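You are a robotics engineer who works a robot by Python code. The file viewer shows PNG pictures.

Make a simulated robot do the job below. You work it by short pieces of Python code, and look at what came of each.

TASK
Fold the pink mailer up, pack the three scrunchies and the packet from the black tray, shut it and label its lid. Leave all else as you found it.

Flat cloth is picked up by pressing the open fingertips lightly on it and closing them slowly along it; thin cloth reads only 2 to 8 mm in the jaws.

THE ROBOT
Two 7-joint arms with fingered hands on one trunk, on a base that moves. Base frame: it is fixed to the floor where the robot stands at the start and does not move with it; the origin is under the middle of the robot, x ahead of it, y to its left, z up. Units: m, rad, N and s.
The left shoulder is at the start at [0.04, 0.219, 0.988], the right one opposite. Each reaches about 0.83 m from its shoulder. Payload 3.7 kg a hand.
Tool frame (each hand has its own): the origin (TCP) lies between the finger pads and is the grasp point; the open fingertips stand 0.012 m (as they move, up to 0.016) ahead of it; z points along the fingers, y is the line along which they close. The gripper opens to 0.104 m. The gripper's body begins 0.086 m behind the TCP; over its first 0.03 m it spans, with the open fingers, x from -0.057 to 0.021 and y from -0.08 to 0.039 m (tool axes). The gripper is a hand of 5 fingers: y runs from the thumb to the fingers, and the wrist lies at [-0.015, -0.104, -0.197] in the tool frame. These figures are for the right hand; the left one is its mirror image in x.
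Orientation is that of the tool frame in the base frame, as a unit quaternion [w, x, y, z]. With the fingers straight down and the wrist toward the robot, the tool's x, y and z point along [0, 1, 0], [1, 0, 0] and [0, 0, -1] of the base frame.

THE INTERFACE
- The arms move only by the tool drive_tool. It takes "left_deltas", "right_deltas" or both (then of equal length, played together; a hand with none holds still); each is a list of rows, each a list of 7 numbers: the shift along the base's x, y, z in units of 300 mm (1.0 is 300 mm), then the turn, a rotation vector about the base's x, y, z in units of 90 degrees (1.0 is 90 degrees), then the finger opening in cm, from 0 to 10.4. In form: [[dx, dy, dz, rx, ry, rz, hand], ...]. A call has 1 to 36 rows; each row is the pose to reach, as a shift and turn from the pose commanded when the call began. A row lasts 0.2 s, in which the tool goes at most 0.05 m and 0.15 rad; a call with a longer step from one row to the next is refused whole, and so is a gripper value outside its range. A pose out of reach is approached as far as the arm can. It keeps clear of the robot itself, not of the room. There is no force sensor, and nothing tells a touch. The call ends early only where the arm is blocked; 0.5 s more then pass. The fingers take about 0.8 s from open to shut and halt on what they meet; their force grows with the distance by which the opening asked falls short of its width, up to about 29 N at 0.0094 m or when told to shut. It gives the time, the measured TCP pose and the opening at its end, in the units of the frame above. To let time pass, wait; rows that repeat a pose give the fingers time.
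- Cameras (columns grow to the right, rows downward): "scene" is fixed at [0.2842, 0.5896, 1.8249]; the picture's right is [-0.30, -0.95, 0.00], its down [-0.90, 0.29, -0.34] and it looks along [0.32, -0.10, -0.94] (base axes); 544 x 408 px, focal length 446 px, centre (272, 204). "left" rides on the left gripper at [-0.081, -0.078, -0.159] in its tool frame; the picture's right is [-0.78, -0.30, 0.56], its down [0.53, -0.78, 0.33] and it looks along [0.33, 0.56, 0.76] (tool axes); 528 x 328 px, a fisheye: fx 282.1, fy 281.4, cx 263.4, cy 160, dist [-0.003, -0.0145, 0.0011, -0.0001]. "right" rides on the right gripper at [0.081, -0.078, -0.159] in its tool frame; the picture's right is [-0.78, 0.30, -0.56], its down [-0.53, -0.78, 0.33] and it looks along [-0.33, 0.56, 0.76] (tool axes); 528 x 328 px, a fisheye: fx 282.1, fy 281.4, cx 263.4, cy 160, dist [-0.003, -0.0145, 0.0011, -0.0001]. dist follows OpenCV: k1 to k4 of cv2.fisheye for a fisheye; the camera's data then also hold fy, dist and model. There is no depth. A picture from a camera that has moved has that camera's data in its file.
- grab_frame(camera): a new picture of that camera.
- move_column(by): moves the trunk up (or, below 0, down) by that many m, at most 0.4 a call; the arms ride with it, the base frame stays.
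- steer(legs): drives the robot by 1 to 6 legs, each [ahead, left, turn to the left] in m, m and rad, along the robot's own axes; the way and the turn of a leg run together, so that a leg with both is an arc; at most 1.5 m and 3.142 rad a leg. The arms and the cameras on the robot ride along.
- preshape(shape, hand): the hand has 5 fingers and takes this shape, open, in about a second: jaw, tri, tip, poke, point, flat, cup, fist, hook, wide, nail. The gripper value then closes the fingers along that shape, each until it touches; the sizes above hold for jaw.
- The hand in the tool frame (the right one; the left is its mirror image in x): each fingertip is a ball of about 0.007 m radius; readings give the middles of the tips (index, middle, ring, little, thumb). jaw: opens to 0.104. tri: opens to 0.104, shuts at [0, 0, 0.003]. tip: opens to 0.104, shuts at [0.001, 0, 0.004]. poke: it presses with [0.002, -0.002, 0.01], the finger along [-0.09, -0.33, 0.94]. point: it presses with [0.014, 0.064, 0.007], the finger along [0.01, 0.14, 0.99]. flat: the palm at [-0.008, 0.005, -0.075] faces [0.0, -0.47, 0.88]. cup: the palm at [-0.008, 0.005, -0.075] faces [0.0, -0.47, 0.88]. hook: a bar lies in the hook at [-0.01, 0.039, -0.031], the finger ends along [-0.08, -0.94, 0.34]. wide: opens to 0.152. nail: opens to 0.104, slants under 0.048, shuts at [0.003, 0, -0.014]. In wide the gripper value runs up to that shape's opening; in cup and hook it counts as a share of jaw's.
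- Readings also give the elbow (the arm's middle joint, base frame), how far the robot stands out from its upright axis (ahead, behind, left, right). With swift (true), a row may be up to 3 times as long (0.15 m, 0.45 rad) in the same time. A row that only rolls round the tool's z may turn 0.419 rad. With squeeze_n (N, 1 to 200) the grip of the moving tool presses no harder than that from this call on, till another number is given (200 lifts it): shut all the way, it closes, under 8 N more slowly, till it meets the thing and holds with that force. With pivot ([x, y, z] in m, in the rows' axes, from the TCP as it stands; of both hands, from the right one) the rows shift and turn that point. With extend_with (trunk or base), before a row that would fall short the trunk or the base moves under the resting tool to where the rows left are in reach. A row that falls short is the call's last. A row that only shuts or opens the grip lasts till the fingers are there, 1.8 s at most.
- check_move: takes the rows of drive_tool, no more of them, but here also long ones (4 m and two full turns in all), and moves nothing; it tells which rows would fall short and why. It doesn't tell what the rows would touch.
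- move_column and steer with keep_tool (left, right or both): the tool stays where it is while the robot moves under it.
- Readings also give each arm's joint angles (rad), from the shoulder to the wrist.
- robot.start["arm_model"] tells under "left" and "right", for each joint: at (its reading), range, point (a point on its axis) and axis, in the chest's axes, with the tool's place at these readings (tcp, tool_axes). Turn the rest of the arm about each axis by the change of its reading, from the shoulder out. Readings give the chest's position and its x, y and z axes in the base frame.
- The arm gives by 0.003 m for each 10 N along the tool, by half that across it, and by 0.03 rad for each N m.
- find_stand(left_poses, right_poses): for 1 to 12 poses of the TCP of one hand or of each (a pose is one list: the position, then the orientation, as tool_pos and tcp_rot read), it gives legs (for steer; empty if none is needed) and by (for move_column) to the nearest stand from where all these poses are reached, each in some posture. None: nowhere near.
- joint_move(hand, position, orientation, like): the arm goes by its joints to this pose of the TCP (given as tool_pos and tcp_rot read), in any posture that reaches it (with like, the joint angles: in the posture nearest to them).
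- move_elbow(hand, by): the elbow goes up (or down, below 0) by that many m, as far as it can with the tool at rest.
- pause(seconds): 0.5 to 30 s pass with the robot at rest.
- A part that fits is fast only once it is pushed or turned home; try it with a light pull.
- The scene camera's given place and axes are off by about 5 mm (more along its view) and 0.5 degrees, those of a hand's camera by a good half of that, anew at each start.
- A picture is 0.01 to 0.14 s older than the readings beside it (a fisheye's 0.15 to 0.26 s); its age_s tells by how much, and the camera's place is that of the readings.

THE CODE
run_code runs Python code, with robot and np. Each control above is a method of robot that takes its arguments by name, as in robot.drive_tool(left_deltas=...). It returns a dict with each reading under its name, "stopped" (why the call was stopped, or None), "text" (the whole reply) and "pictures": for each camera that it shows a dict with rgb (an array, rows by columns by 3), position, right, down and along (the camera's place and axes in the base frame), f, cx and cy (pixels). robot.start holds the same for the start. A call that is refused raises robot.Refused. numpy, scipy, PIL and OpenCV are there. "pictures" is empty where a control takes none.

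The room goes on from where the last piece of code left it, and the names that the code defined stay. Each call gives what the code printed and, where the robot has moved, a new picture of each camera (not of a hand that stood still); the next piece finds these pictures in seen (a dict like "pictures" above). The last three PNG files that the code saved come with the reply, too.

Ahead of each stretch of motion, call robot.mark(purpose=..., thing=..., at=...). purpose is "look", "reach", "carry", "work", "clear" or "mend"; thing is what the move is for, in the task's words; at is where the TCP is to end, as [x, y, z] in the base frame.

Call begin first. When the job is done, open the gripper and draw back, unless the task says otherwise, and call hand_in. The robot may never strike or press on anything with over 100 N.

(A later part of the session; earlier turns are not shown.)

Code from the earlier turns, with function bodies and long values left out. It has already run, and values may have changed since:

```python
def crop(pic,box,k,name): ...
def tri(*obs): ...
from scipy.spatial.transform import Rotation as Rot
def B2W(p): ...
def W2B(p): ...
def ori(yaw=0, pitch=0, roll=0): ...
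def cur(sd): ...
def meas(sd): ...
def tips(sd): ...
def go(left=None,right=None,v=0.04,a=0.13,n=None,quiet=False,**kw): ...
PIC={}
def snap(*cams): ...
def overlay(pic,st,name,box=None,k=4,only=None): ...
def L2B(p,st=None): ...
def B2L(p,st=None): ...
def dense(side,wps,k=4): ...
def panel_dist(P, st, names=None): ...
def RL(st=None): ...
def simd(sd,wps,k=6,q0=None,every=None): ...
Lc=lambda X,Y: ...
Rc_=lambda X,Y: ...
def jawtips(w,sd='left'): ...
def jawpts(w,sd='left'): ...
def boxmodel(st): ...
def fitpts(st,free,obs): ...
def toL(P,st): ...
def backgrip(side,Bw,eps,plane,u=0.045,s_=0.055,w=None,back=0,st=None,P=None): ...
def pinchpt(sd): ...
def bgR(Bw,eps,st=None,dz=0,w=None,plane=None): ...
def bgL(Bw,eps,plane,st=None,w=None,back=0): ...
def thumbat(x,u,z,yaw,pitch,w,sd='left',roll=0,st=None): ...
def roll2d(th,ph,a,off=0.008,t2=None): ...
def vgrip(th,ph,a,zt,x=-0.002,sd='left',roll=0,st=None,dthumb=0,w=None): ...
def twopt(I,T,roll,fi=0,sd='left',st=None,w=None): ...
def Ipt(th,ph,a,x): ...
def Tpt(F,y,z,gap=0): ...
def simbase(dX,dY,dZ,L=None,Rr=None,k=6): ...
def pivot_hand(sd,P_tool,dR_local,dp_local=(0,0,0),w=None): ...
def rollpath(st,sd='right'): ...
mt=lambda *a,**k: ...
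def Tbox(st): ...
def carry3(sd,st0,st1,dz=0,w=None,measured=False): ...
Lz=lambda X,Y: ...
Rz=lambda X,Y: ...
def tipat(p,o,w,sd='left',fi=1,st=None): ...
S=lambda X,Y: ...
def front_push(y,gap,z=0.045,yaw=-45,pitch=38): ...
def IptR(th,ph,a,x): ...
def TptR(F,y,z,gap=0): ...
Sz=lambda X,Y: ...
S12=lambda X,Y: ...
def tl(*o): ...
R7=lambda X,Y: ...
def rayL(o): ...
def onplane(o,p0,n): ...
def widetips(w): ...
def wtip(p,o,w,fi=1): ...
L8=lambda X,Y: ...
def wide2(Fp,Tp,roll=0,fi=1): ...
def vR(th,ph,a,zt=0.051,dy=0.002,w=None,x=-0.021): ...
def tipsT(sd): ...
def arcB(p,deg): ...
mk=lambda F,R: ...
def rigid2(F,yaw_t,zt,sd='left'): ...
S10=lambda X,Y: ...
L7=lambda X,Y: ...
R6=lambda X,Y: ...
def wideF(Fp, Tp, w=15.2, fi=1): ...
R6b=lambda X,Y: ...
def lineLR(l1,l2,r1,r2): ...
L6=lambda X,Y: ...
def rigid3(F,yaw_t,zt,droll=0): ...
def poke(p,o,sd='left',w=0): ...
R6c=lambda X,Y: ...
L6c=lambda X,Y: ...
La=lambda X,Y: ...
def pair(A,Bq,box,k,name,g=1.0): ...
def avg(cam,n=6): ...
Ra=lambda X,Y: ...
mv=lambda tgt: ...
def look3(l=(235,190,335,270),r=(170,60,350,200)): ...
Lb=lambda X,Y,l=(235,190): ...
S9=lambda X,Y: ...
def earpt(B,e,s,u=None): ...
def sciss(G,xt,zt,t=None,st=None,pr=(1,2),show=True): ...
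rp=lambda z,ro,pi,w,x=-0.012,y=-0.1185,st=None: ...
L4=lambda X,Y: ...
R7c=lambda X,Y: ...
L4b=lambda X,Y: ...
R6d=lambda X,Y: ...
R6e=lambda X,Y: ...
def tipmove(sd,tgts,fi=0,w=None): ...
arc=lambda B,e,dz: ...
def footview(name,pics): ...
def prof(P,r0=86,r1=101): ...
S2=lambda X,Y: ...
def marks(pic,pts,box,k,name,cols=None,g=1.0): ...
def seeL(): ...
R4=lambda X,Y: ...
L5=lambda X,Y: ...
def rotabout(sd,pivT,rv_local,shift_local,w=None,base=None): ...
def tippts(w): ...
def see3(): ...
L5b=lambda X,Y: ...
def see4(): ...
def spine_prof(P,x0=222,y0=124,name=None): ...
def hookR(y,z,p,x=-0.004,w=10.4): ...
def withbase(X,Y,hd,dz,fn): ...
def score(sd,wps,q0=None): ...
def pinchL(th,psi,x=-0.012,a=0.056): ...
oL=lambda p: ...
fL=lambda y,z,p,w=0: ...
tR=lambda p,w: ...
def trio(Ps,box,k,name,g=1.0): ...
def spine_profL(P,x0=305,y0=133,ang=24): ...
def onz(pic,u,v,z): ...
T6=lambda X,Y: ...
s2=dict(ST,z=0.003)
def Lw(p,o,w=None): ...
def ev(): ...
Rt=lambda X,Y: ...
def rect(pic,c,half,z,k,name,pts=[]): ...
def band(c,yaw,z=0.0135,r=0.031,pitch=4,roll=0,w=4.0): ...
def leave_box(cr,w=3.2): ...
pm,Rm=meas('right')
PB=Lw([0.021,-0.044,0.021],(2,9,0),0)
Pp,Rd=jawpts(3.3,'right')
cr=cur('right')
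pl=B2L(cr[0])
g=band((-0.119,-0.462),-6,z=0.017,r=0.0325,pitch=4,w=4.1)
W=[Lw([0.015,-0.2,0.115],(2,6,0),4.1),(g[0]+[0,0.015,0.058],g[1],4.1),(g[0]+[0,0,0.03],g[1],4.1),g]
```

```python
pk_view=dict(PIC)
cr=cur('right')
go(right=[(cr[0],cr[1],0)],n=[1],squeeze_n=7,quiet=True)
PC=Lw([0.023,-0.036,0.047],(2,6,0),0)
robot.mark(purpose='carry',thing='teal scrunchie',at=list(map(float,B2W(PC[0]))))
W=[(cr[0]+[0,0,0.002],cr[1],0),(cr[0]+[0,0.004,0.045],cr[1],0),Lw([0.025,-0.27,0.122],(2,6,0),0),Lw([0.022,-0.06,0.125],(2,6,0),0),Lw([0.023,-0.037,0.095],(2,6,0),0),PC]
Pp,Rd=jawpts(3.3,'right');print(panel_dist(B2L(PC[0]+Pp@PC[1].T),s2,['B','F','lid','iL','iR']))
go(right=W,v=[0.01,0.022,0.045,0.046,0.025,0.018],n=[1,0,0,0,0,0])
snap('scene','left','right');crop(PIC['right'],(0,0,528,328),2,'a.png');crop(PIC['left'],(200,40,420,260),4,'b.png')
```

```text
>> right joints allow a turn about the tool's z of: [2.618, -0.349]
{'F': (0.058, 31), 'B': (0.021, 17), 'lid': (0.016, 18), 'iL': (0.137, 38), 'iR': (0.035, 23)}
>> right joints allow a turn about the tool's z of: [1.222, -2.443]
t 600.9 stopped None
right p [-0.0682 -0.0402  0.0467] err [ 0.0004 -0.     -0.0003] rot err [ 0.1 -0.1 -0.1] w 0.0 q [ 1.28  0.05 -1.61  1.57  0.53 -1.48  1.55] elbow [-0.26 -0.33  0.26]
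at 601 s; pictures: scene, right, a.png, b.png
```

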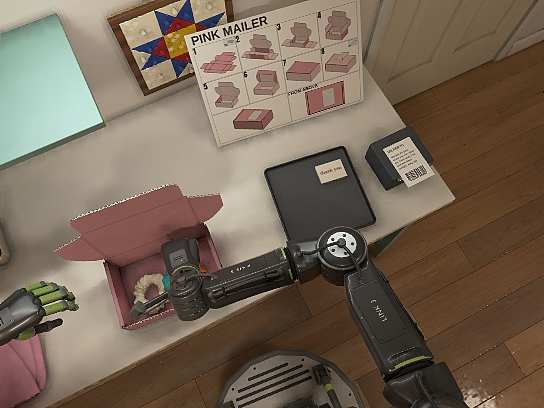

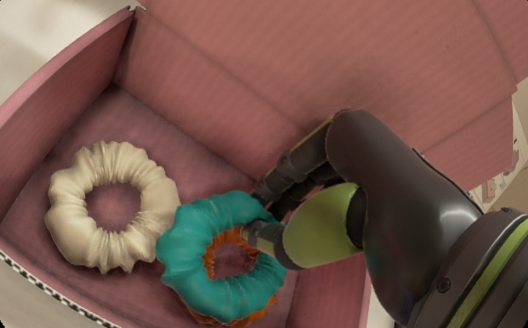

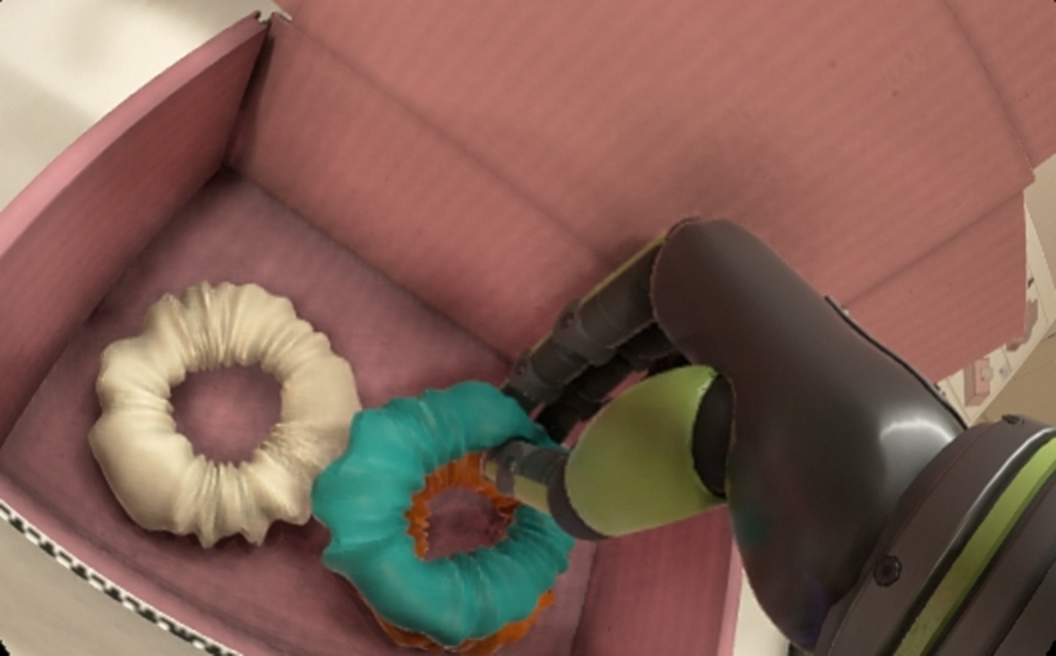

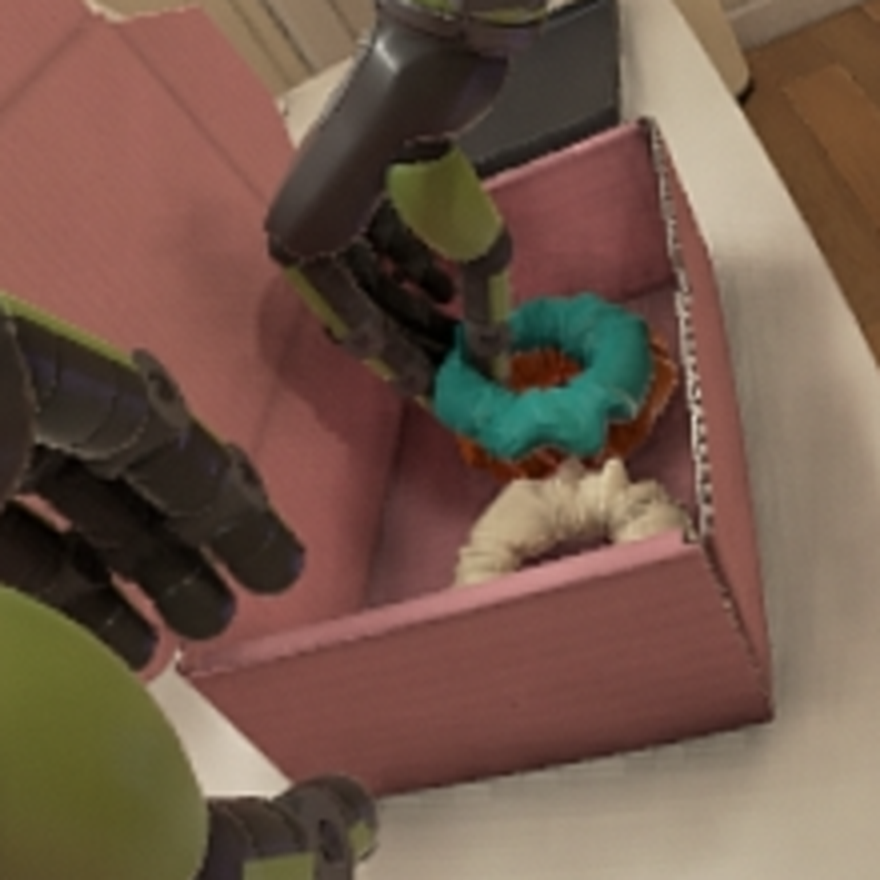

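```python
Pk=lambda X,Y:(pk_view['right'],100+X/3-.5,60+Y/3-.5)
p,e=tri(Pk(477,117),Rt(513,393));print('FL',W2B(p).round(4),e)
p,e=tri(Pk(477,117),Rt(513,393),T6(359,307));print('FL3',W2B(p).round(4),e)
p,e=tri(Pk(415,231),T6(398,413));print('NL',W2B(p).round(4),e)
for z in (0.012,0.015,0.018): print(z,onz(*Pk(477,117),z).round(4),onz(*Pk(415,231),z).round(4),onz(*Pk(575,195),z).round(4))
for z in (0.002,0.004,0.006): print(z,onz(*Pk(404,244),z).round(4))
```

```text
FL [ 0.0155 -0.448   0.0133] [0.0003, 0.0003]
FL3 [ 0.0169 -0.447   0.0128] [0.0013, 0.0019, 0.0031]
NL [-0.0309 -0.4392  0.0083] [0.0022, 0.0022]
0.012 [ 0.0168 -0.4483  0.012 ] [-0.034 -0.44   0.012] [ 0.0112 -0.4874  0.012 ]
0.015 [ 0.0133 -0.447   0.015 ] [-0.0365 -0.4389  0.015 ] [ 0.0079 -0.4854  0.015 ]
0.018 [ 0.0098 -0.4457  0.018 ] [-0.039  -0.4377  0.018 ] [ 0.0045 -0.4833  0.018 ]
0.002 [-0.0315 -0.4419  0.002 ]
0.004 [-0.0331 -0.4412  0.004 ]
0.006 [-0.0347 -0.4404  0.006 ]
at 601 s; pictures: none, as the robot has not moved
```

```python
cr=cur('right');pl=B2L(cr[0])
robot.mark(purpose='clear',thing='teal scrunchie',at=list(map(float,B2W(L2B([0.016,-0.05,0.115])))))
go(right=[(L2B(pl+[0,0,-0.003]),cr[1],3.1),(L2B([pl[0]-0.003,pl[1],0.085]),cr[1],3.3),(L2B([pl[0]-0.008,pl[1]-0.025,0.115]),cr[1],3.8)],v=[0.02,0.02,0.04],n=[2,0,0],quiet=True)
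g=(np.array([-0.015,-0.476,0.012]),ori(-9.2,1.5,0),6.7)
W=[Lw([0.015,-0.24,0.118],(0,5,0),6.0),(g[0]+[-0.003,0.015,0.06],g[1],6.7),(g[0]+[0,0,0.028],g[1],6.7),g]
robot.mark(purpose='reach',thing='packet',at=list(map(float,B2W(g[0]))))
go(right=W,v=[0.048,0.048,0.03,0.012],a=0.14)
print(tips('right').round(4).tolist())
snap('scene','left','right');crop(PIC['right'],(100,60,420,320),3,'a.png');crop(PIC['left'],(200,30,420,250),4,'b.png');crop(PIC['scene'],(20,130,400,360),3,'c.png')
```

```text
>> right joints allow a turn about the tool's z of: [1.745, -2.967]
>> right joints allow a turn about the tool's z of: [1.92, -1.396]
t 606.1 stopped None
right p [-0.0151 -0.4773  0.0169] err [-0.0001 -0.0013  0.0049] rot err [-0.1  0.2 -0.1] w 0.0655 q [ 1.25  0.95 -1.52  1.45  0.93 -0.82  0.82] elbow [-0.39 -0.57  0.28]
[[0.0259, -0.4777, 0.0137], [0.023, -0.4945, 0.0136], [0.0208, -0.5114, 0.0177], [0.0198, -0.526, 0.0302], [-0.0559, -0.472, 0.0129]]
at 606 s; pictures: scene, right, a.png, b.png, c.png
```

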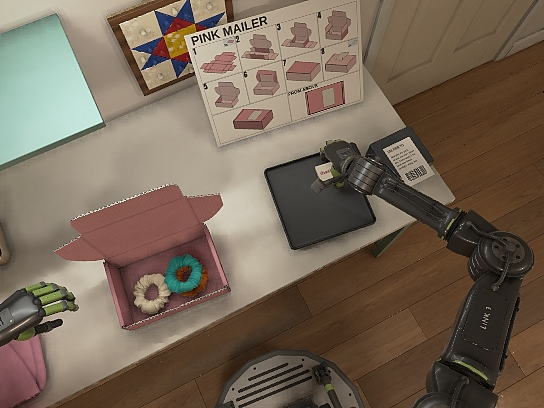

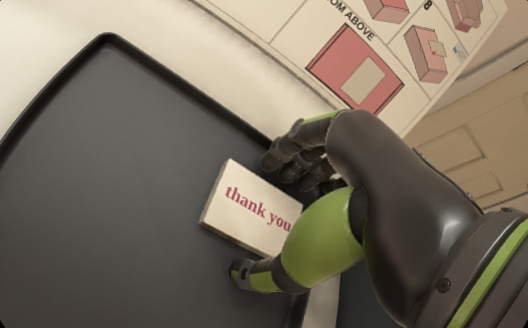

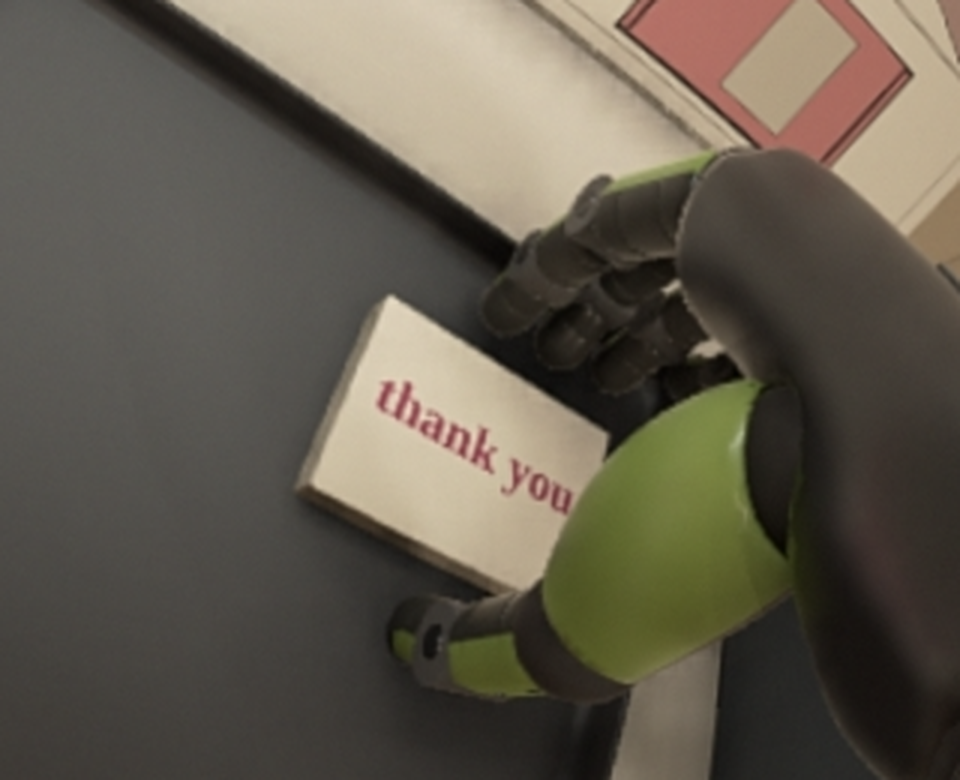

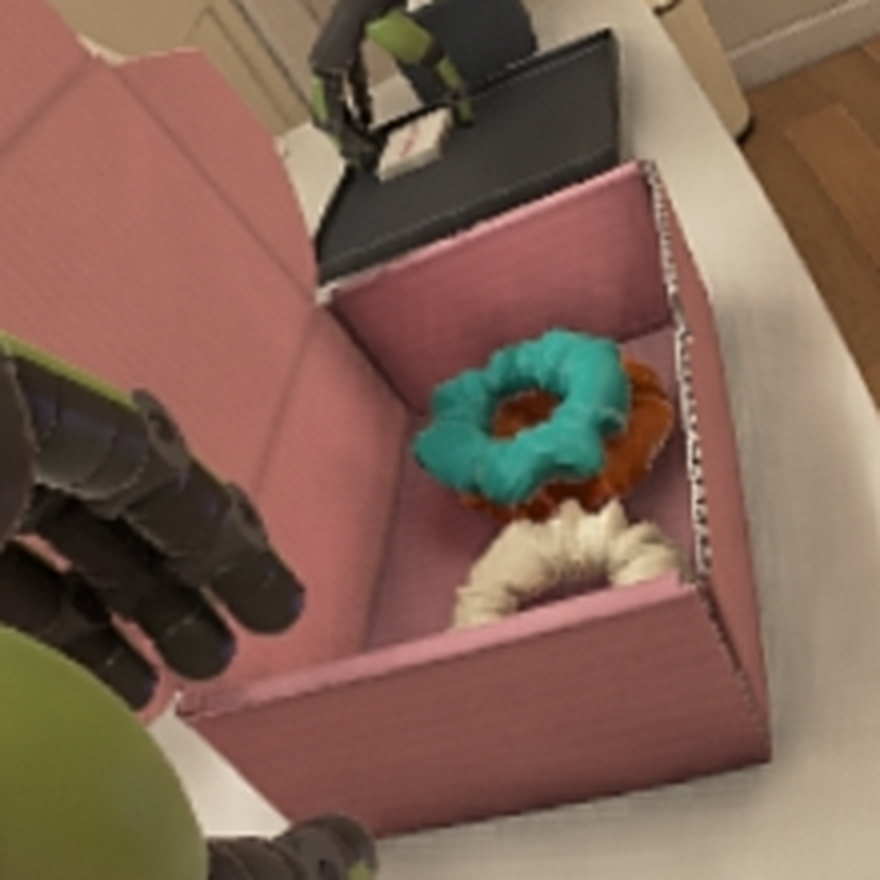

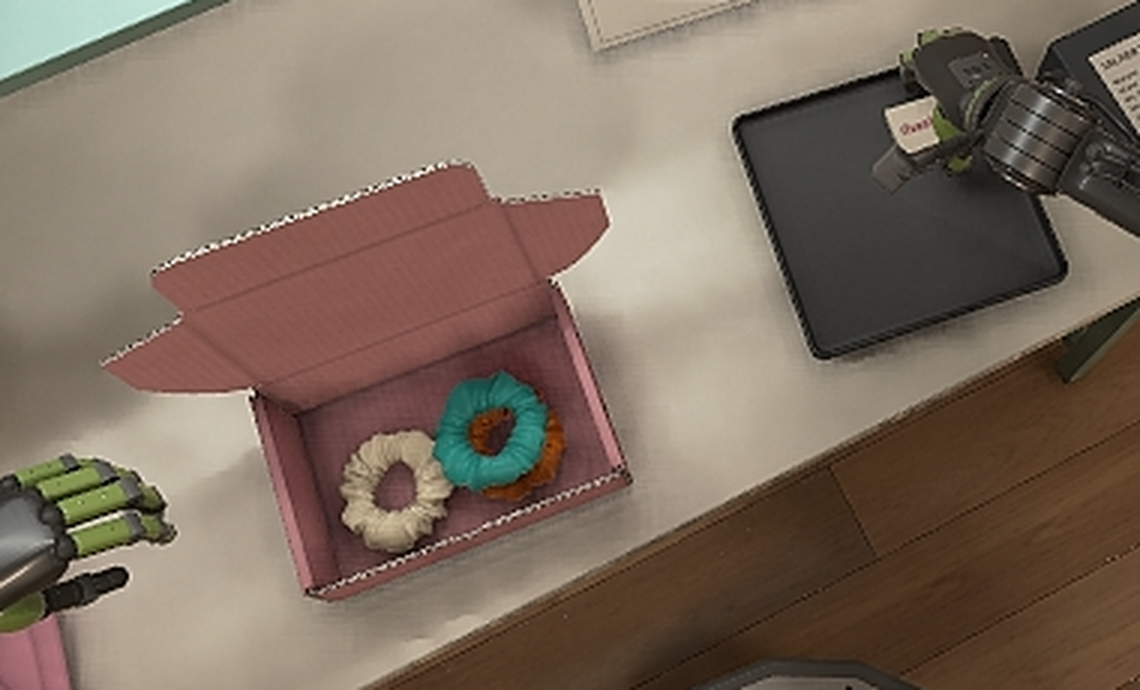

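```python
cr=cur('right')
go(right=[(cr[0]+[0,0,0.0015],cr[1],4.0)],n=[1],squeeze_n=9,quiet=True)
go(right=[(cr[0]+[0,0,0.0015],cr[1],3.5)],n=[2])
print(tips('right').round(4).tolist())
PD=Lw([-0.014,0.056,0.043],(0,1.5,0),3.5)
robot.mark(purpose='carry',thing='packet',at=list(map(float,B2W(PD[0]))))
go(right=[(cr[0]+[-0.003,0.004,0.045],cr[1],3.5),([-0.07,-0.36,0.11],ori(-7,1.5,0),3.5)],v=[0.015,0.042])
snap('scene','left','right');crop(PIC['right'],(100,60,420,320),3,'a.png');crop(PIC['left'],(220,0,380,120),6,'b.png')
```

```text
>> right joints allow a turn about the tool's z of: [1.92, -1.396]
>> right joints allow a turn about the tool's z of: [1.92, -1.396]
t 607.7 stopped None
right p [-0.0152 -0.4778  0.0173] err [-0.0002 -0.0018  0.0038] rot err [-0.   0.3  0.1] w 0.0433 q [ 1.25  0.95 -1.52  1.45  0.93 -0.82  0.81] elbow [-0.39 -0.57  0.28]
[[0.0094, -0.476, 0.014], [0.0076, -0.4931, 0.0137], [0.0051, -0.5082, 0.0178], [0.0004, -0.5222, 0.0296], [-0.0512, -0.4731, 0.0136]]
>> right joints allow a turn about the tool's z of: [2.269, -3.491]
t 609.6 stopped None
right p [-0.0712 -0.3605  0.1092] err [-0.0012 -0.0005 -0.0008] rot err [-0.1 -0.2 -0.2] w 0.0423 q [ 1.37  0.95 -1.46  1.93  0.85 -1.22  1.1 ] elbow [-0.38 -0.57  0.31]
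at 610 s; pictures: scene, right, a.png, b.png
```

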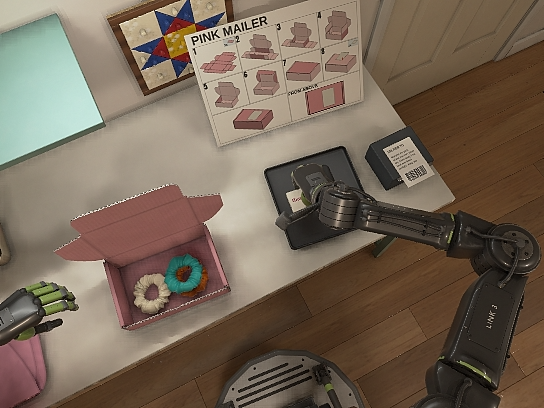

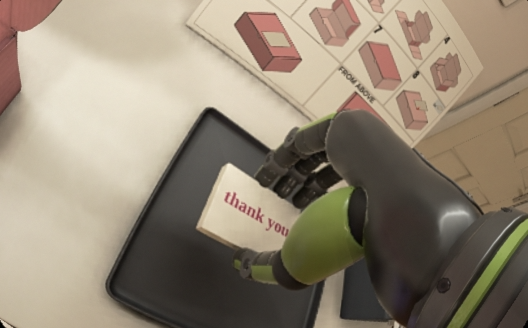

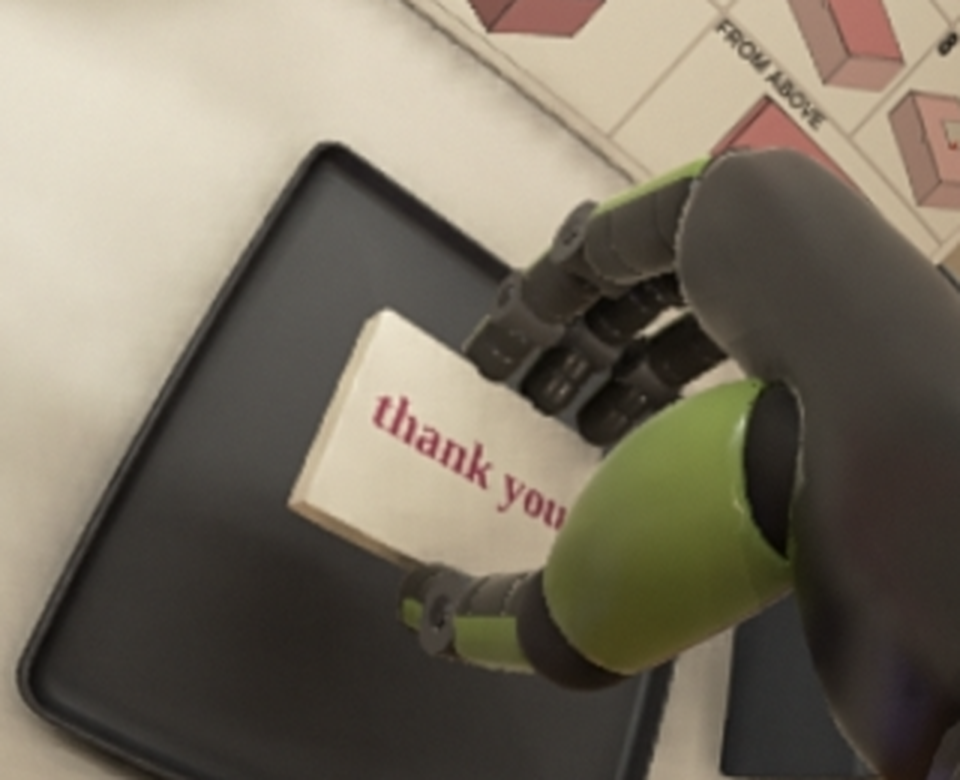

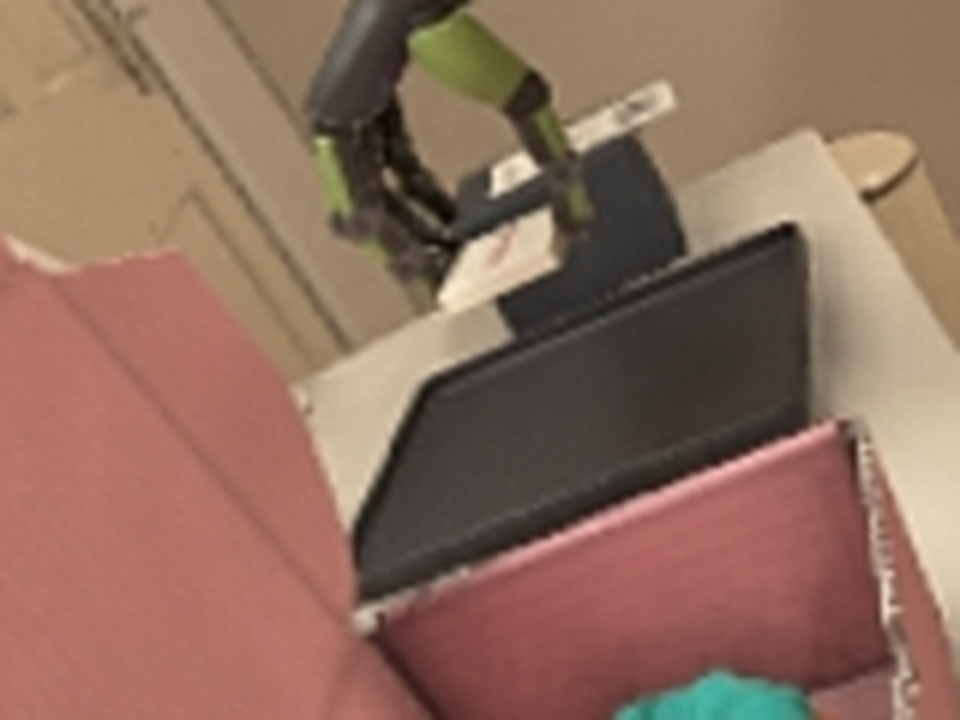

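```python
print('teal',B2L(onz(PIC['scene'],184,274,0.04)).round(4),'cream',B2L(onz(PIC['scene'],20+396/3,130+488/3,0.015)).round(4))
PD=Lw([-0.014,0.058,0.042],(6,1.5,0),3.5)
Pp,Rd=jawpts(6.2,'right');print(panel_dist(B2L(PD[0]+Pp@PD[1].T),s2,['B','F','lid','iL','iR']))
W=[Lw([-0.005,-0.15,0.12],(4,1.5,0),3.5),Lw([-0.013,0.04,0.118],(6,1.5,0),3.5),Lw([-0.014,0.057,0.09],(6,1.5,0),3.5),PD]
go(right=W,v=[0.046,0.044,0.025,0.017],a=0.14)
snap('scene','left','right');crop(PIC['right'],(0,0,528,328),2,'a.png');crop(PIC['left'],(200,40,420,260),4,'b.png')
```

```text
teal [-0.003  -0.0342  0.04  ] cream [-0.012   0.0517  0.015 ]
{'F': (0.018, 30), 'B': (0.042, 18), 'lid': (0.042, 18), 'iL': (0.043, 4), 'iR': (0.133, 23)}
>> right joints allow a turn about the tool's z of: [0.349, -2.094]
t 613.2 stopped None
right p [-0.0965  0.0559  0.041 ] err [-0.0007 -0.0013 -0.001 ] rot err [ 0.1 -0.1  0. ] w 0.0418 q [ 1.3  -0.22 -1.64  1.33  0.64 -1.44  1.53] elbow [-0.26 -0.25  0.26]
at 613 s; pictures: scene, right, a.png, b.png
```

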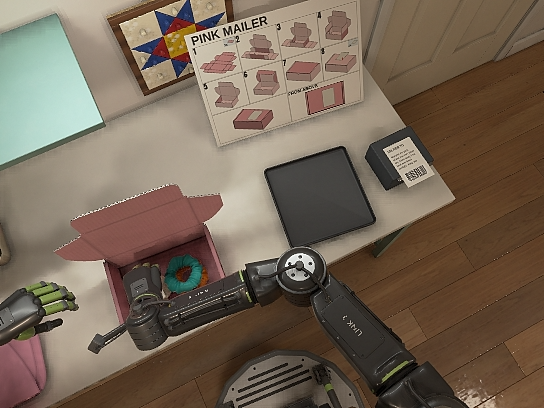

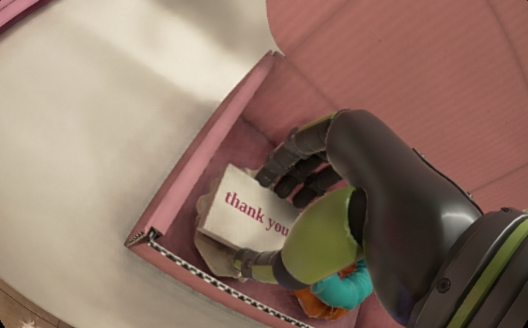

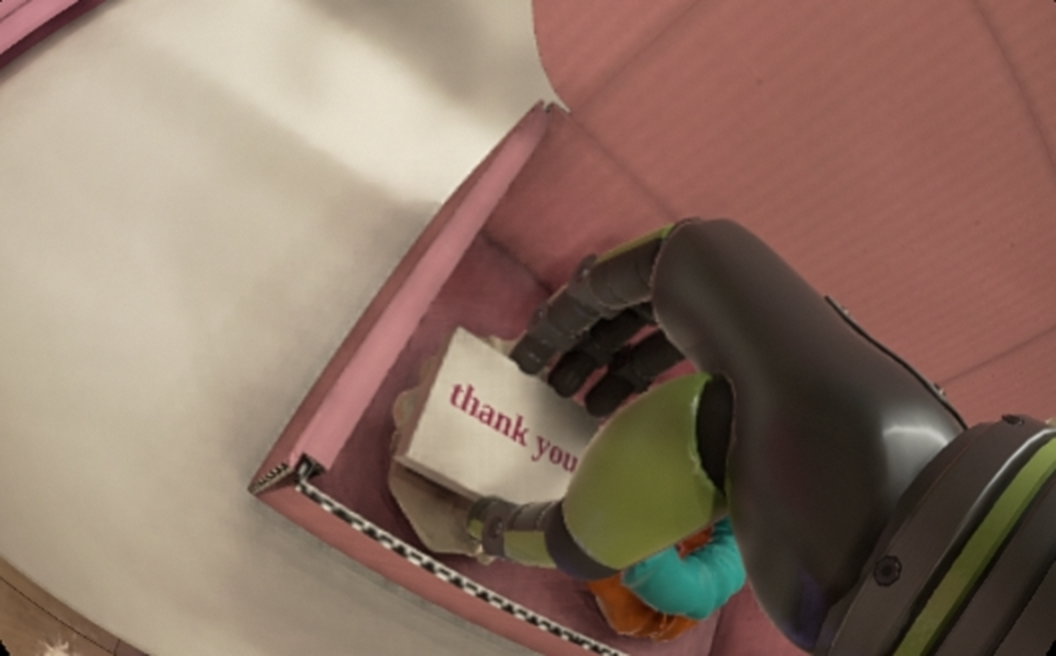

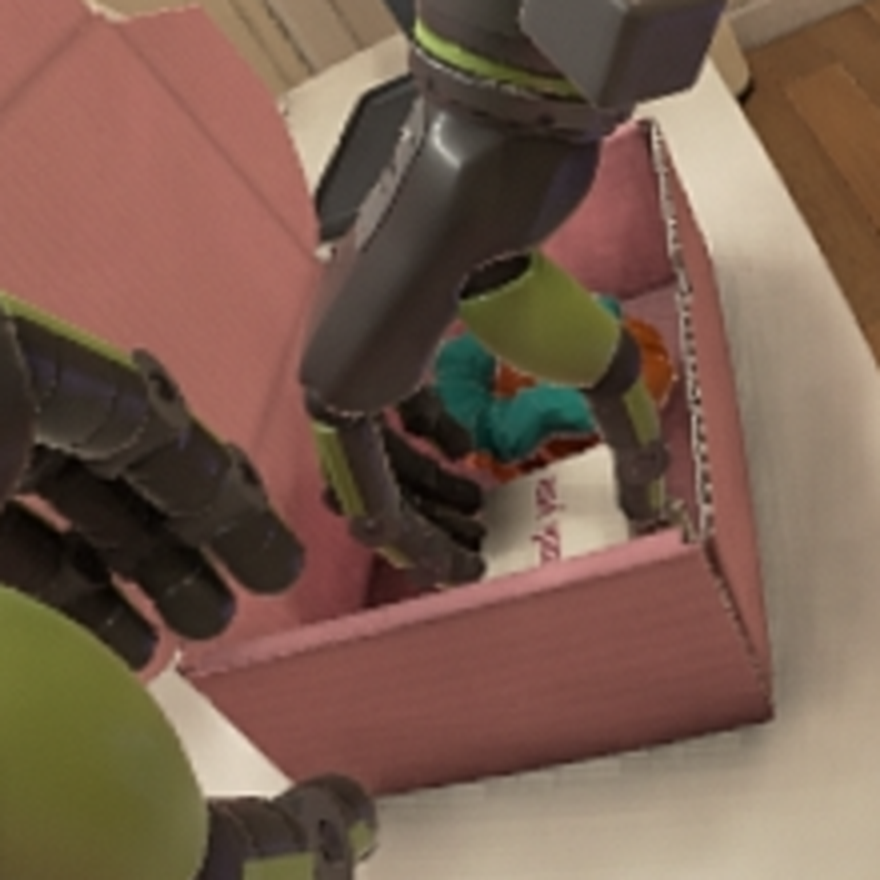

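```python
def lidframe(st=None):
    M=boxmodel(st or s2);l=B2L(M['lid']);h2=(l[0]+l[1])/2;h3=(l[2]+l[3])/2
    return h2,h3,np.degrees(np.arctan2(h3[2]-h2[2],h2[0]-h3[0]))
h2,h3,al=lidframe();print(h2,h3,al)
def tuckdir(al,th):
    a=np.radians(al-th);return np.array([-np.cos(a),0,np.sin(a)]),np.array([np.sin(a),0,np.cos(a)])  # along, outer normal
def tpinch(th,pit,d=0.046,y=-0.03,w=0,dx=-0.002):
    t,n=tuckdir(al,th);R=ori(0,pit,0);p=h3+[dx,y,0]+d*t-R@[0,0,0.003]
    return (L2B(p),RL()@R,w)
cr=cur('right');pl=B2L(cr[0])
g=tpinch(0,26,w=3.6)
W0=[(L2B(pl+[0,0,-0.003]),cr[1],5.7),(L2B([pl[0],pl[1],0.095]),cr[1],5.7)]
W1=[Lw([-0.005,0.02,0.19],(3,16,0),4.5),Lw([0.04,-0.02,0.305],(0,28,0),3.6),(g[0]+RL()@[-0.012,0,0.05],g[1],3.6),(g[0]+RL()@[-0.002,0,0.032],g[1],3.6),g]
W2=[tpinch(20,34),tpinch(45,46),tpinch(70,60),tpinch(95,72)]
simd('right',W0+W1+W2)
for w in dense('right',[(x[0],x[1]) for x in W0+W1],3):
    Pp,Rd=jawpts(3.6,'right');print(B2L(w[0]).round(3),panel_dist(B2L(w[0]+Pp@w[1].T),s2,['F','lid','tuck']))
```

```text
[0.0848 0.     0.078 ] [0.0962 0.     0.2276] 94.33070000000002
right [-0.096  0.057  0.039] [ 1.3  -0.23 -1.64  1.31  0.64 -1.44  1.53] e 0.0 elb [-0.26 -0.25  0.26] wr [-0.21  0.04  0.23]
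right [-0.096  0.057  0.095] [ 1.39 -0.23 -1.56  1.36  0.71 -1.53  1.49] e 0.0 elb [-0.25 -0.25  0.29] wr [-0.21  0.04  0.29]
right [-0.091  0.018  0.19 ] [ 1.54 -0.12 -1.52  1.64  0.62 -1.71  1.61] e 0.0 elb [-0.24 -0.28  0.34] wr [-0.25  0.01  0.35]
right [-0.05  -0.026  0.305] [ 1.72 -0.02 -1.44  1.67  0.59 -1.75  1.53] e 0.0 elb [-0.24 -0.31  0.39] wr [-0.24 -0.02  0.43]
right [-0.007 -0.041  0.326] [ 1.75 -0.   -1.4   1.51  0.64 -1.63  1.4 ] e 0.0 elb [-0.24 -0.32  0.4 ] wr [-0.19 -0.04  0.46]
right [ 0.003 -0.042  0.308] [ 1.72 -0.   -1.43  1.49  0.61 -1.59  1.41] e 0.0 elb [-0.24 -0.32  0.39] wr [-0.18 -0.04  0.44]
right [ 0.005 -0.042  0.276] [ 1.67  0.01 -1.47  1.51  0.56 -1.57  1.45] e 0.0 elb [-0.24 -0.32  0.38] wr [-0.18 -0.04  0.41]
right [-0.011 -0.04   0.274] [ 1.66  0.02 -1.54  1.65  0.42 -1.64  1.57] e 0.0 elb [-0.24 -0.33  0.37] wr [-0.21 -0.03  0.38]
right [-0.029 -0.038  0.265] [ 1.63  0.01 -1.68  1.77  0.18 -1.74  1.71] e 0.0 elb [-0.24 -0.32  0.36] wr [-0.24 -0.03  0.33]
right [-0.041 -0.037  0.248] [ 1.59 -0.04 -1.87  1.79 -0.09 -1.86  1.85] e 0.0 elb [-0.24 -0.31  0.34] wr [-0.26 -0.03  0.26]
right [-0.046 -0.036  0.228] [ 1.53 -0.11 -2.05  1.71 -0.3  -1.96  1.95] e 0.0 elb [-0.24 -0.29  0.32] wr [-0.27 -0.03  0.19]
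[-0.014  0.058  0.058] {'F': (0.027, 30), 'lid': (0.048, 18), 'tuck': (0.117, 13)}
[-0.014  0.058  0.076] {'F': (0.033, 29), 'lid': (0.049, 18), 'tuck': (0.104, 13)}
[-0.014  0.058  0.095] {'F': (0.04, 28), 'lid': (0.051, 18), 'tuck': (0.093, 13)}
[-0.011  0.045  0.127] {'F': (0.059, 28), 'lid': (0.055, 18), 'tuck': (0.08, 12)}
[-0.008  0.033  0.158] {'F': (0.085, 28), 'lid': (0.059, 18), 'tuck': (0.063, 18)}
[-0.005  0.02   0.19 ] {'F': (0.113, 28), 'lid': (0.064, 18), 'tuck': (0.063, 18)}
[0.01  0.007 0.228] {'F': (0.153, 28), 'lid': (0.061, 7), 'tuck': (0.056, 18)}
[ 0.025 -0.007  0.267] {'F': (0.193, 28), 'lid': (0.065, 7), 'tuck': (0.049, 9)}
[ 0.04  -0.02   0.305] {'F': (0.233, 28), 'lid': (0.091, 7), 'tuck': (0.041, 7)}
[ 0.055 -0.023  0.312] {'F': (0.245, 28), 'lid': (0.094, 7), 'tuck': (0.033, 7)}
[ 0.07  -0.027  0.319] {'F': (0.259, 28), 'lid': (0.092, 28), 'tuck': (0.032, 7)}
[ 0.084 -0.03   0.326] {'F': (0.272, 28), 'lid': (0.092, 28), 'tuck': (0.039, 7)}
[ 0.088 -0.03   0.32 ] {'F': (0.269, 28), 'lid': (0.085, 28), 'tuck': (0.034, 7)}
[ 0.091 -0.03   0.314] {'F': (0.266, 28), 'lid': (0.078, 28), 'tuck': (0.03, 7)}
[ 0.094 -0.03   0.308] {'F': (0.263, 28), 'lid': (0.071, 28), 'tuck': (0.027, 7)}
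[ 0.095 -0.03   0.298] {'F': (0.254, 28), 'lid': (0.061, 28), 'tuck': (0.02, 7)}
[ 0.096 -0.03   0.287] {'F': (0.246, 28), 'lid': (0.051, 28), 'tuck': (0.018, 14)}
[ 0.096 -0.03   0.276] {'F': (0.238, 28), 'lid': (0.041, 28), 'tuck': (0.013, 21)}
at 613 s; pictures: none, as the robot has not moved
```

```python
def tpinch(th,pit,d=0.046,y=-0.025,w=0,dx=-0.002,be=18):
    t,n=tuckdir(al,th);R=ori(0,pit,0)@Rot.from_euler('y',be,degrees=True).as_matrix();p=h3+[dx,y,0]+d*t-R@[0,0,0.003]
    return (L2B(p),RL()@R,w)
g=tpinch(0,22,w=4.0,d=0.05)
W1=[Lw([-0.005,0.02,0.19],(5,14,6),4.5),(L2B([0.04,-0.02,0.305]),g[1],4.0),(g[0]+RL()@[-0.012,-0.004,0.046],g[1],4.0),(g[0]+RL()@[-0.002,-0.003,0.03],g[1],4.0),g]
W2=[tpinch(20,32),tpinch(45,45),tpinch(70,58),tpinch(95,70)]
simd('right',W0+W1+W2)
Pp,Rd=jawpts(4,'right');print(panel_dist(B2L(g[0]+Pp@g[1].T),s2,['F','lid','tuck']),B2L(g[0]+jawtips(4,'right')@g[1].T).round(3))
robot.mark(purpose='clear',thing='packet',at=list(map(float,B2W(W0[-1][0]))))
go(right=W0,v=[0.02,0.022],n=[2,0],quiet=True)
robot.mark(purpose='reach',thing='tuck flap of the pink mailer',at=list(map(float,B2W(g[0]))))
go(right=W1,v=[0.045,0.045,0.03,0.02,0.016],a=0.14)
print(B2L(tips('right')).round(4).tolist())
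snap('scene','left','right');crop(PIC['right'],(0,0,528,328),2,'a.png');crop(PIC['left'],(0,0,528,328),2,'b.png');crop(PIC['scene'],(20,170,320,388),4,'c.png')
```

```text
right [-0.096  0.057  0.039] [ 1.3  -0.23 -1.64  1.31  0.64 -1.44  1.53] e 0.0 elb [-0.26 -0.25  0.26] wr [-0.21  0.04  0.23]
right [-0.096  0.057  0.095] [ 1.39 -0.23 -1.56  1.36  0.71 -1.53  1.49] e 0.0 elb [-0.25 -0.25  0.29] wr [-0.21  0.04  0.29]
right [-0.091  0.018  0.19 ] [ 1.5  -0.05 -1.48  1.69  0.62 -1.64  1.62] e 0.0 elb [-0.24 -0.3   0.32] wr [-0.24 -0.01  0.35]
right [-0.05  -0.026  0.305] [ 1.6   0.14 -1.3   1.79  0.62 -1.53  1.59] e 0.0 elb [-0.24 -0.37  0.36] wr [-0.22 -0.08  0.44]
right [-0.006 -0.04   0.326] [ 1.63  0.15 -1.27  1.63  0.67 -1.42  1.47] e 0.0 elb [-0.25 -0.37  0.37] wr [-0.18 -0.1   0.46]
right [ 0.004 -0.041  0.31 ] [ 1.6   0.15 -1.29  1.61  0.64 -1.38  1.47] e 0.0 elb [-0.25 -0.37  0.36] wr [-0.17 -0.1   0.44]
right [ 0.006 -0.038  0.28 ] [ 1.55  0.15 -1.33  1.62  0.58 -1.35  1.5 ] e 0.0 elb [-0.25 -0.37  0.34] wr [-0.17 -0.1   0.41]
right [-0.011 -0.036  0.274] [ 1.51  0.18 -1.41  1.78  0.34 -1.39  1.62] e 0.0 elb [-0.25 -0.38  0.33] wr [-0.2  -0.09  0.37]
right [-0.029 -0.034  0.265] [ 1.46  0.19 -1.54  1.9   0.02 -1.46  1.73] e 0.0 elb [-0.25 -0.38  0.31] wr [-0.24 -0.09  0.32]
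right [-0.041 -0.033  0.248] [ 1.4   0.18 -1.7   1.92 -0.33 -1.52  1.83] e 0.0 elb [-0.25 -0.38  0.29] wr [-0.26 -0.09  0.26]
right [-0.045 -0.032  0.228] [ 1.34  0.16 -1.85  1.84 -0.64 -1.57  1.92] e 0.0 elb [-0.26 -0.37  0.27] wr [-0.26 -0.09  0.19]
{'F': (0.241, 28), 'lid': (0.047, 28), 'tuck': (0.021, 21)} [[ 0.122 -0.019  0.289]
 [ 0.125 -0.035  0.284]
 [ 0.126 -0.052  0.283]
 [ 0.123 -0.071  0.291]
 [ 0.072 -0.025  0.267]]
>> right joints allow a turn about the tool's z of: [0.349, -2.094]
>> right joints allow a turn about the tool's z of: [1.571, -1.047]
t 617.4 stopped None
right p [ 0.0075 -0.0372  0.2795] err [ 0.0016  0.0006 -0.0006] rot err [ 0.   0.2 -0.2] w 0.0407 q [ 1.61  0.17 -1.4   1.61  0.63 -1.32  1.55] elbow [-0.25 -0.38  0.36]
[[0.1244, -0.0189, 0.2883], [0.1261, -0.0348, 0.2827], [0.1271, -0.0521, 0.2803], [0.1258, -0.0685, 0.2892], [0.0733, -0.0241, 0.2671]]
at 617 s; pictures: scene, right, a.png, b.png, c.png
```

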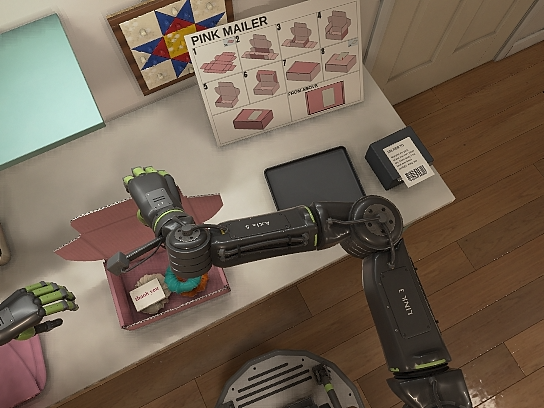

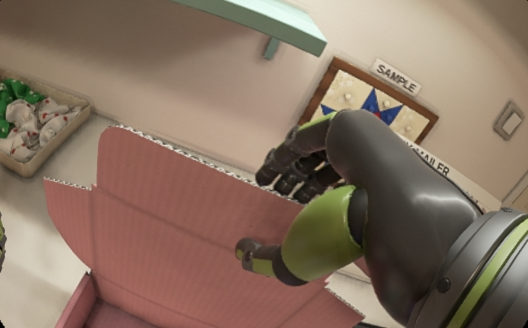

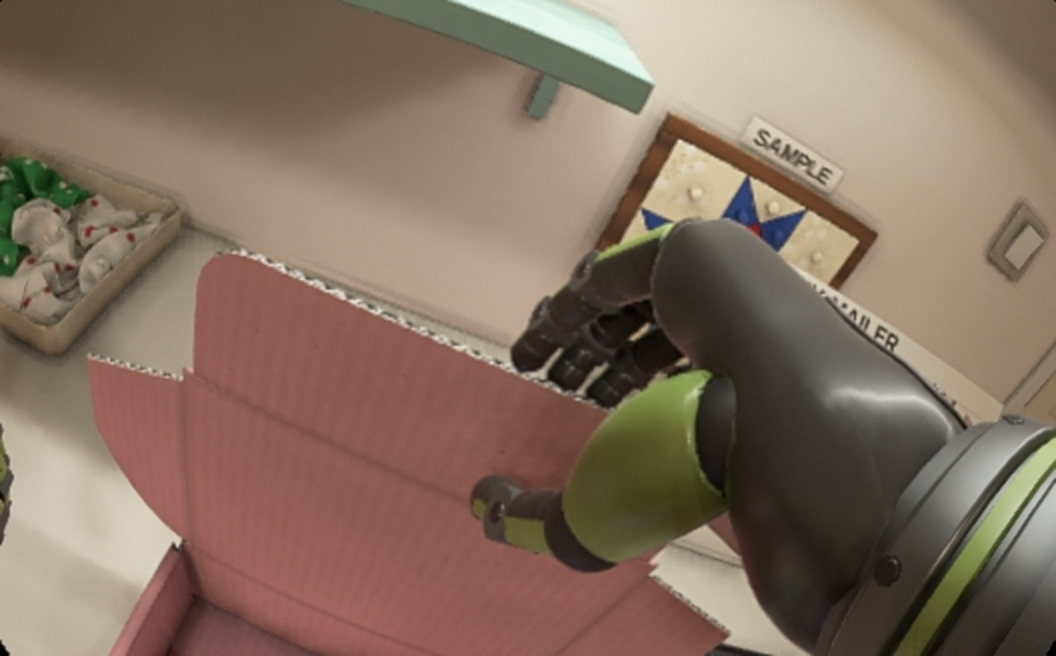

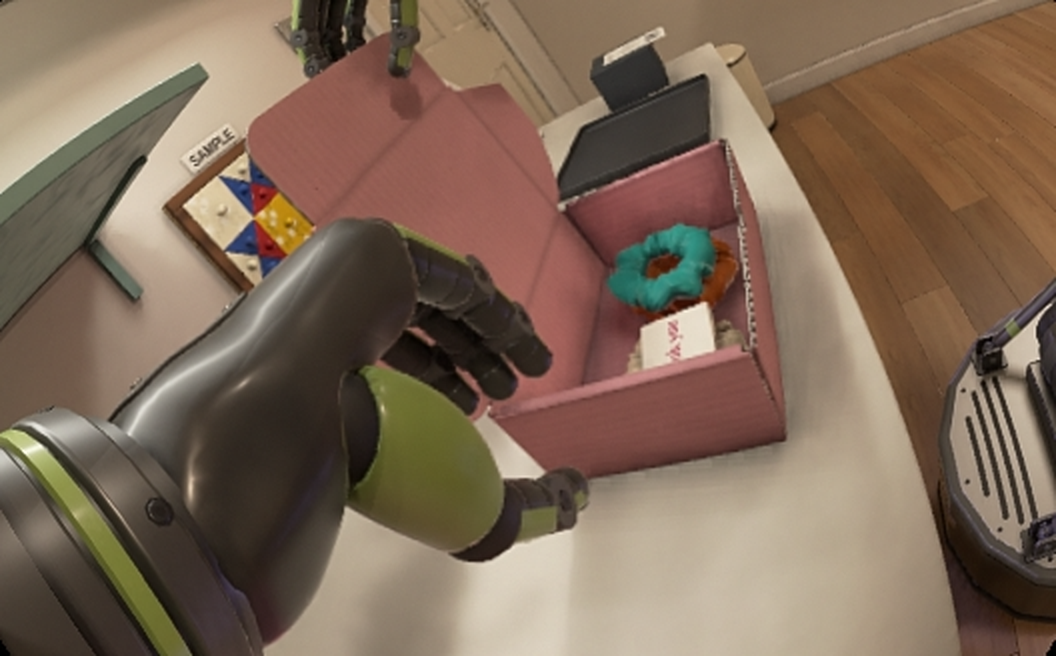

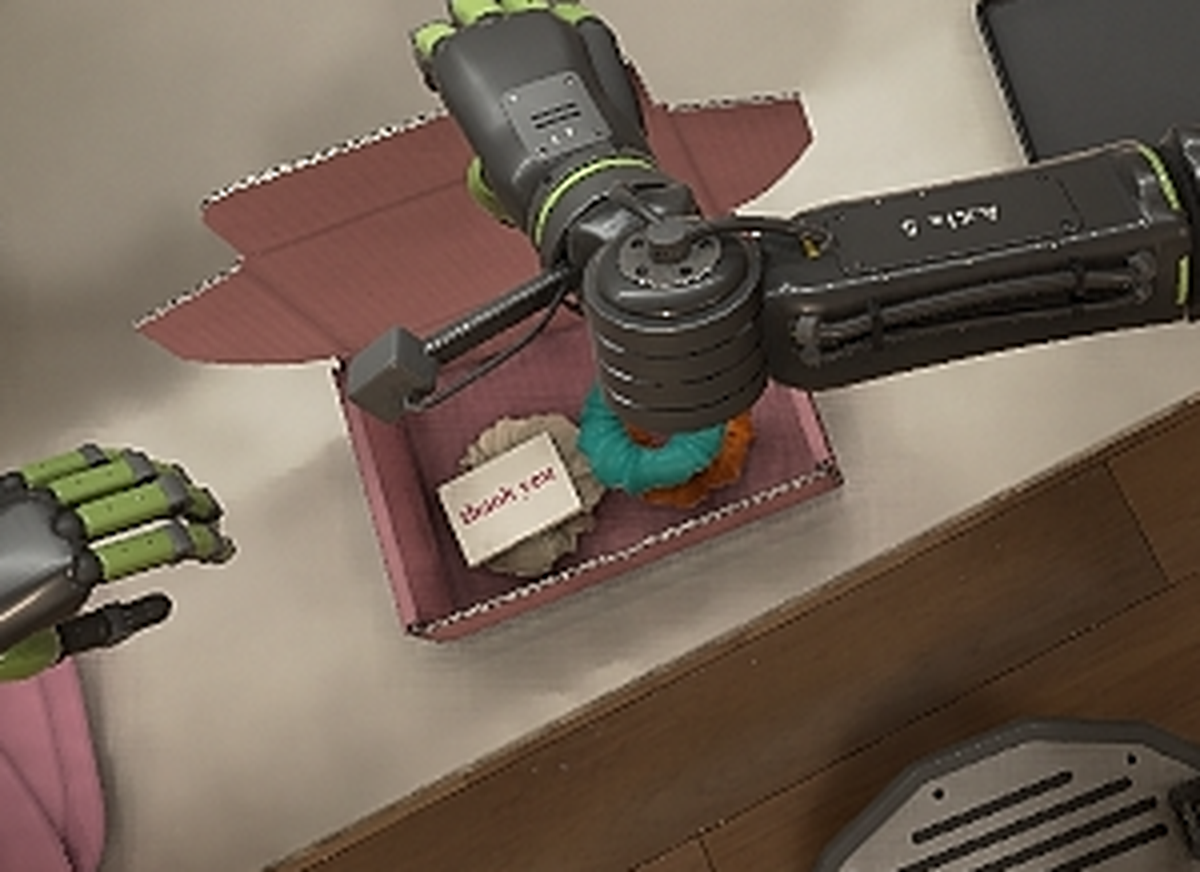

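```python
obs=[Rc_(188,368)+('lid',2),Rc_(655,563)+('lid',3),Rc_(88,355)+('dL',4),Rc_(728,635)+('dR',4),Rc_(188,545)+('lid',1),Rc_(228,251)+('tuck',4),
Lc(445,85)+('lid',3),Lc(500,85)+('dR',4),Lc(385,33)+('tuck',5),Lc(257,117)+('tuck',4),Lc(785,440)+('base',3),Lc(755,348)+('oL',3),Lc(725,140)+('oR',3),
S(135,323)+('dL',4),S(800,95)+('dR',4),S(843,485)+('base',0),S(412,632)+('oL',3),S(667,108)+('lid',3),S(245,256)+('lid',2),S(335,368)+('oL',2)]
s3=fitpts(dict(s2,dL=0,dR=0,tuck=0),['x','y','yaw','B','lid','tuck','dL','dR'],obs)
print(lidframe(s3))
for a,b in (((188,368),None),):
    pass
p,e=tri(Rc_(655,563),Lc(445,85));print('lid3',B2L(W2B(p)).round(4),e)
p,e=tri(Rc_(228,251),Lc(257,117));print('tuck4',B2L(W2B(p)).round(4),e)
overlay(PIC['right'],s3,'a.png',(0,80,400,328),3,['lid','tuck','dL','dR','B'])
```

```text
{'x': -0.0881, 'y': -0.0028, 'yaw': -5.0942, 'B': 85.8754, 'lid': -1.3611, 'tuck': 4.7455, 'dL': -1.2208, 'dR': 5.9001} res [ 0.  -0.1 -1.9 -1.1  0.3 -0.8  0.6 -1.3  3.2  1.1 -0.5 -0.3  2.1 -0.   0.  -1.9  3.1 -3.  -3.6  2.1  1.  -2.1 -3.2  0.4 -0.8 -0.8  0.6  1.3  0.9
  0.9  0.5  0.8 -0.1  0.4 -0.4 -0.2 -0.4  1.3  1.2  0.9]
(array([0.0816, 0.0003, 0.0783]), array([0.096 , 0.0005, 0.2276]), np.float64(95.48516227437925))
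lid3 [ 0.0987 -0.1083  0.2287] [0.0023, 0.0023]
tuck4 [0.0931 0.0892 0.2959] [0.0016, 0.0016]
at 617 s; pictures: a.png
```

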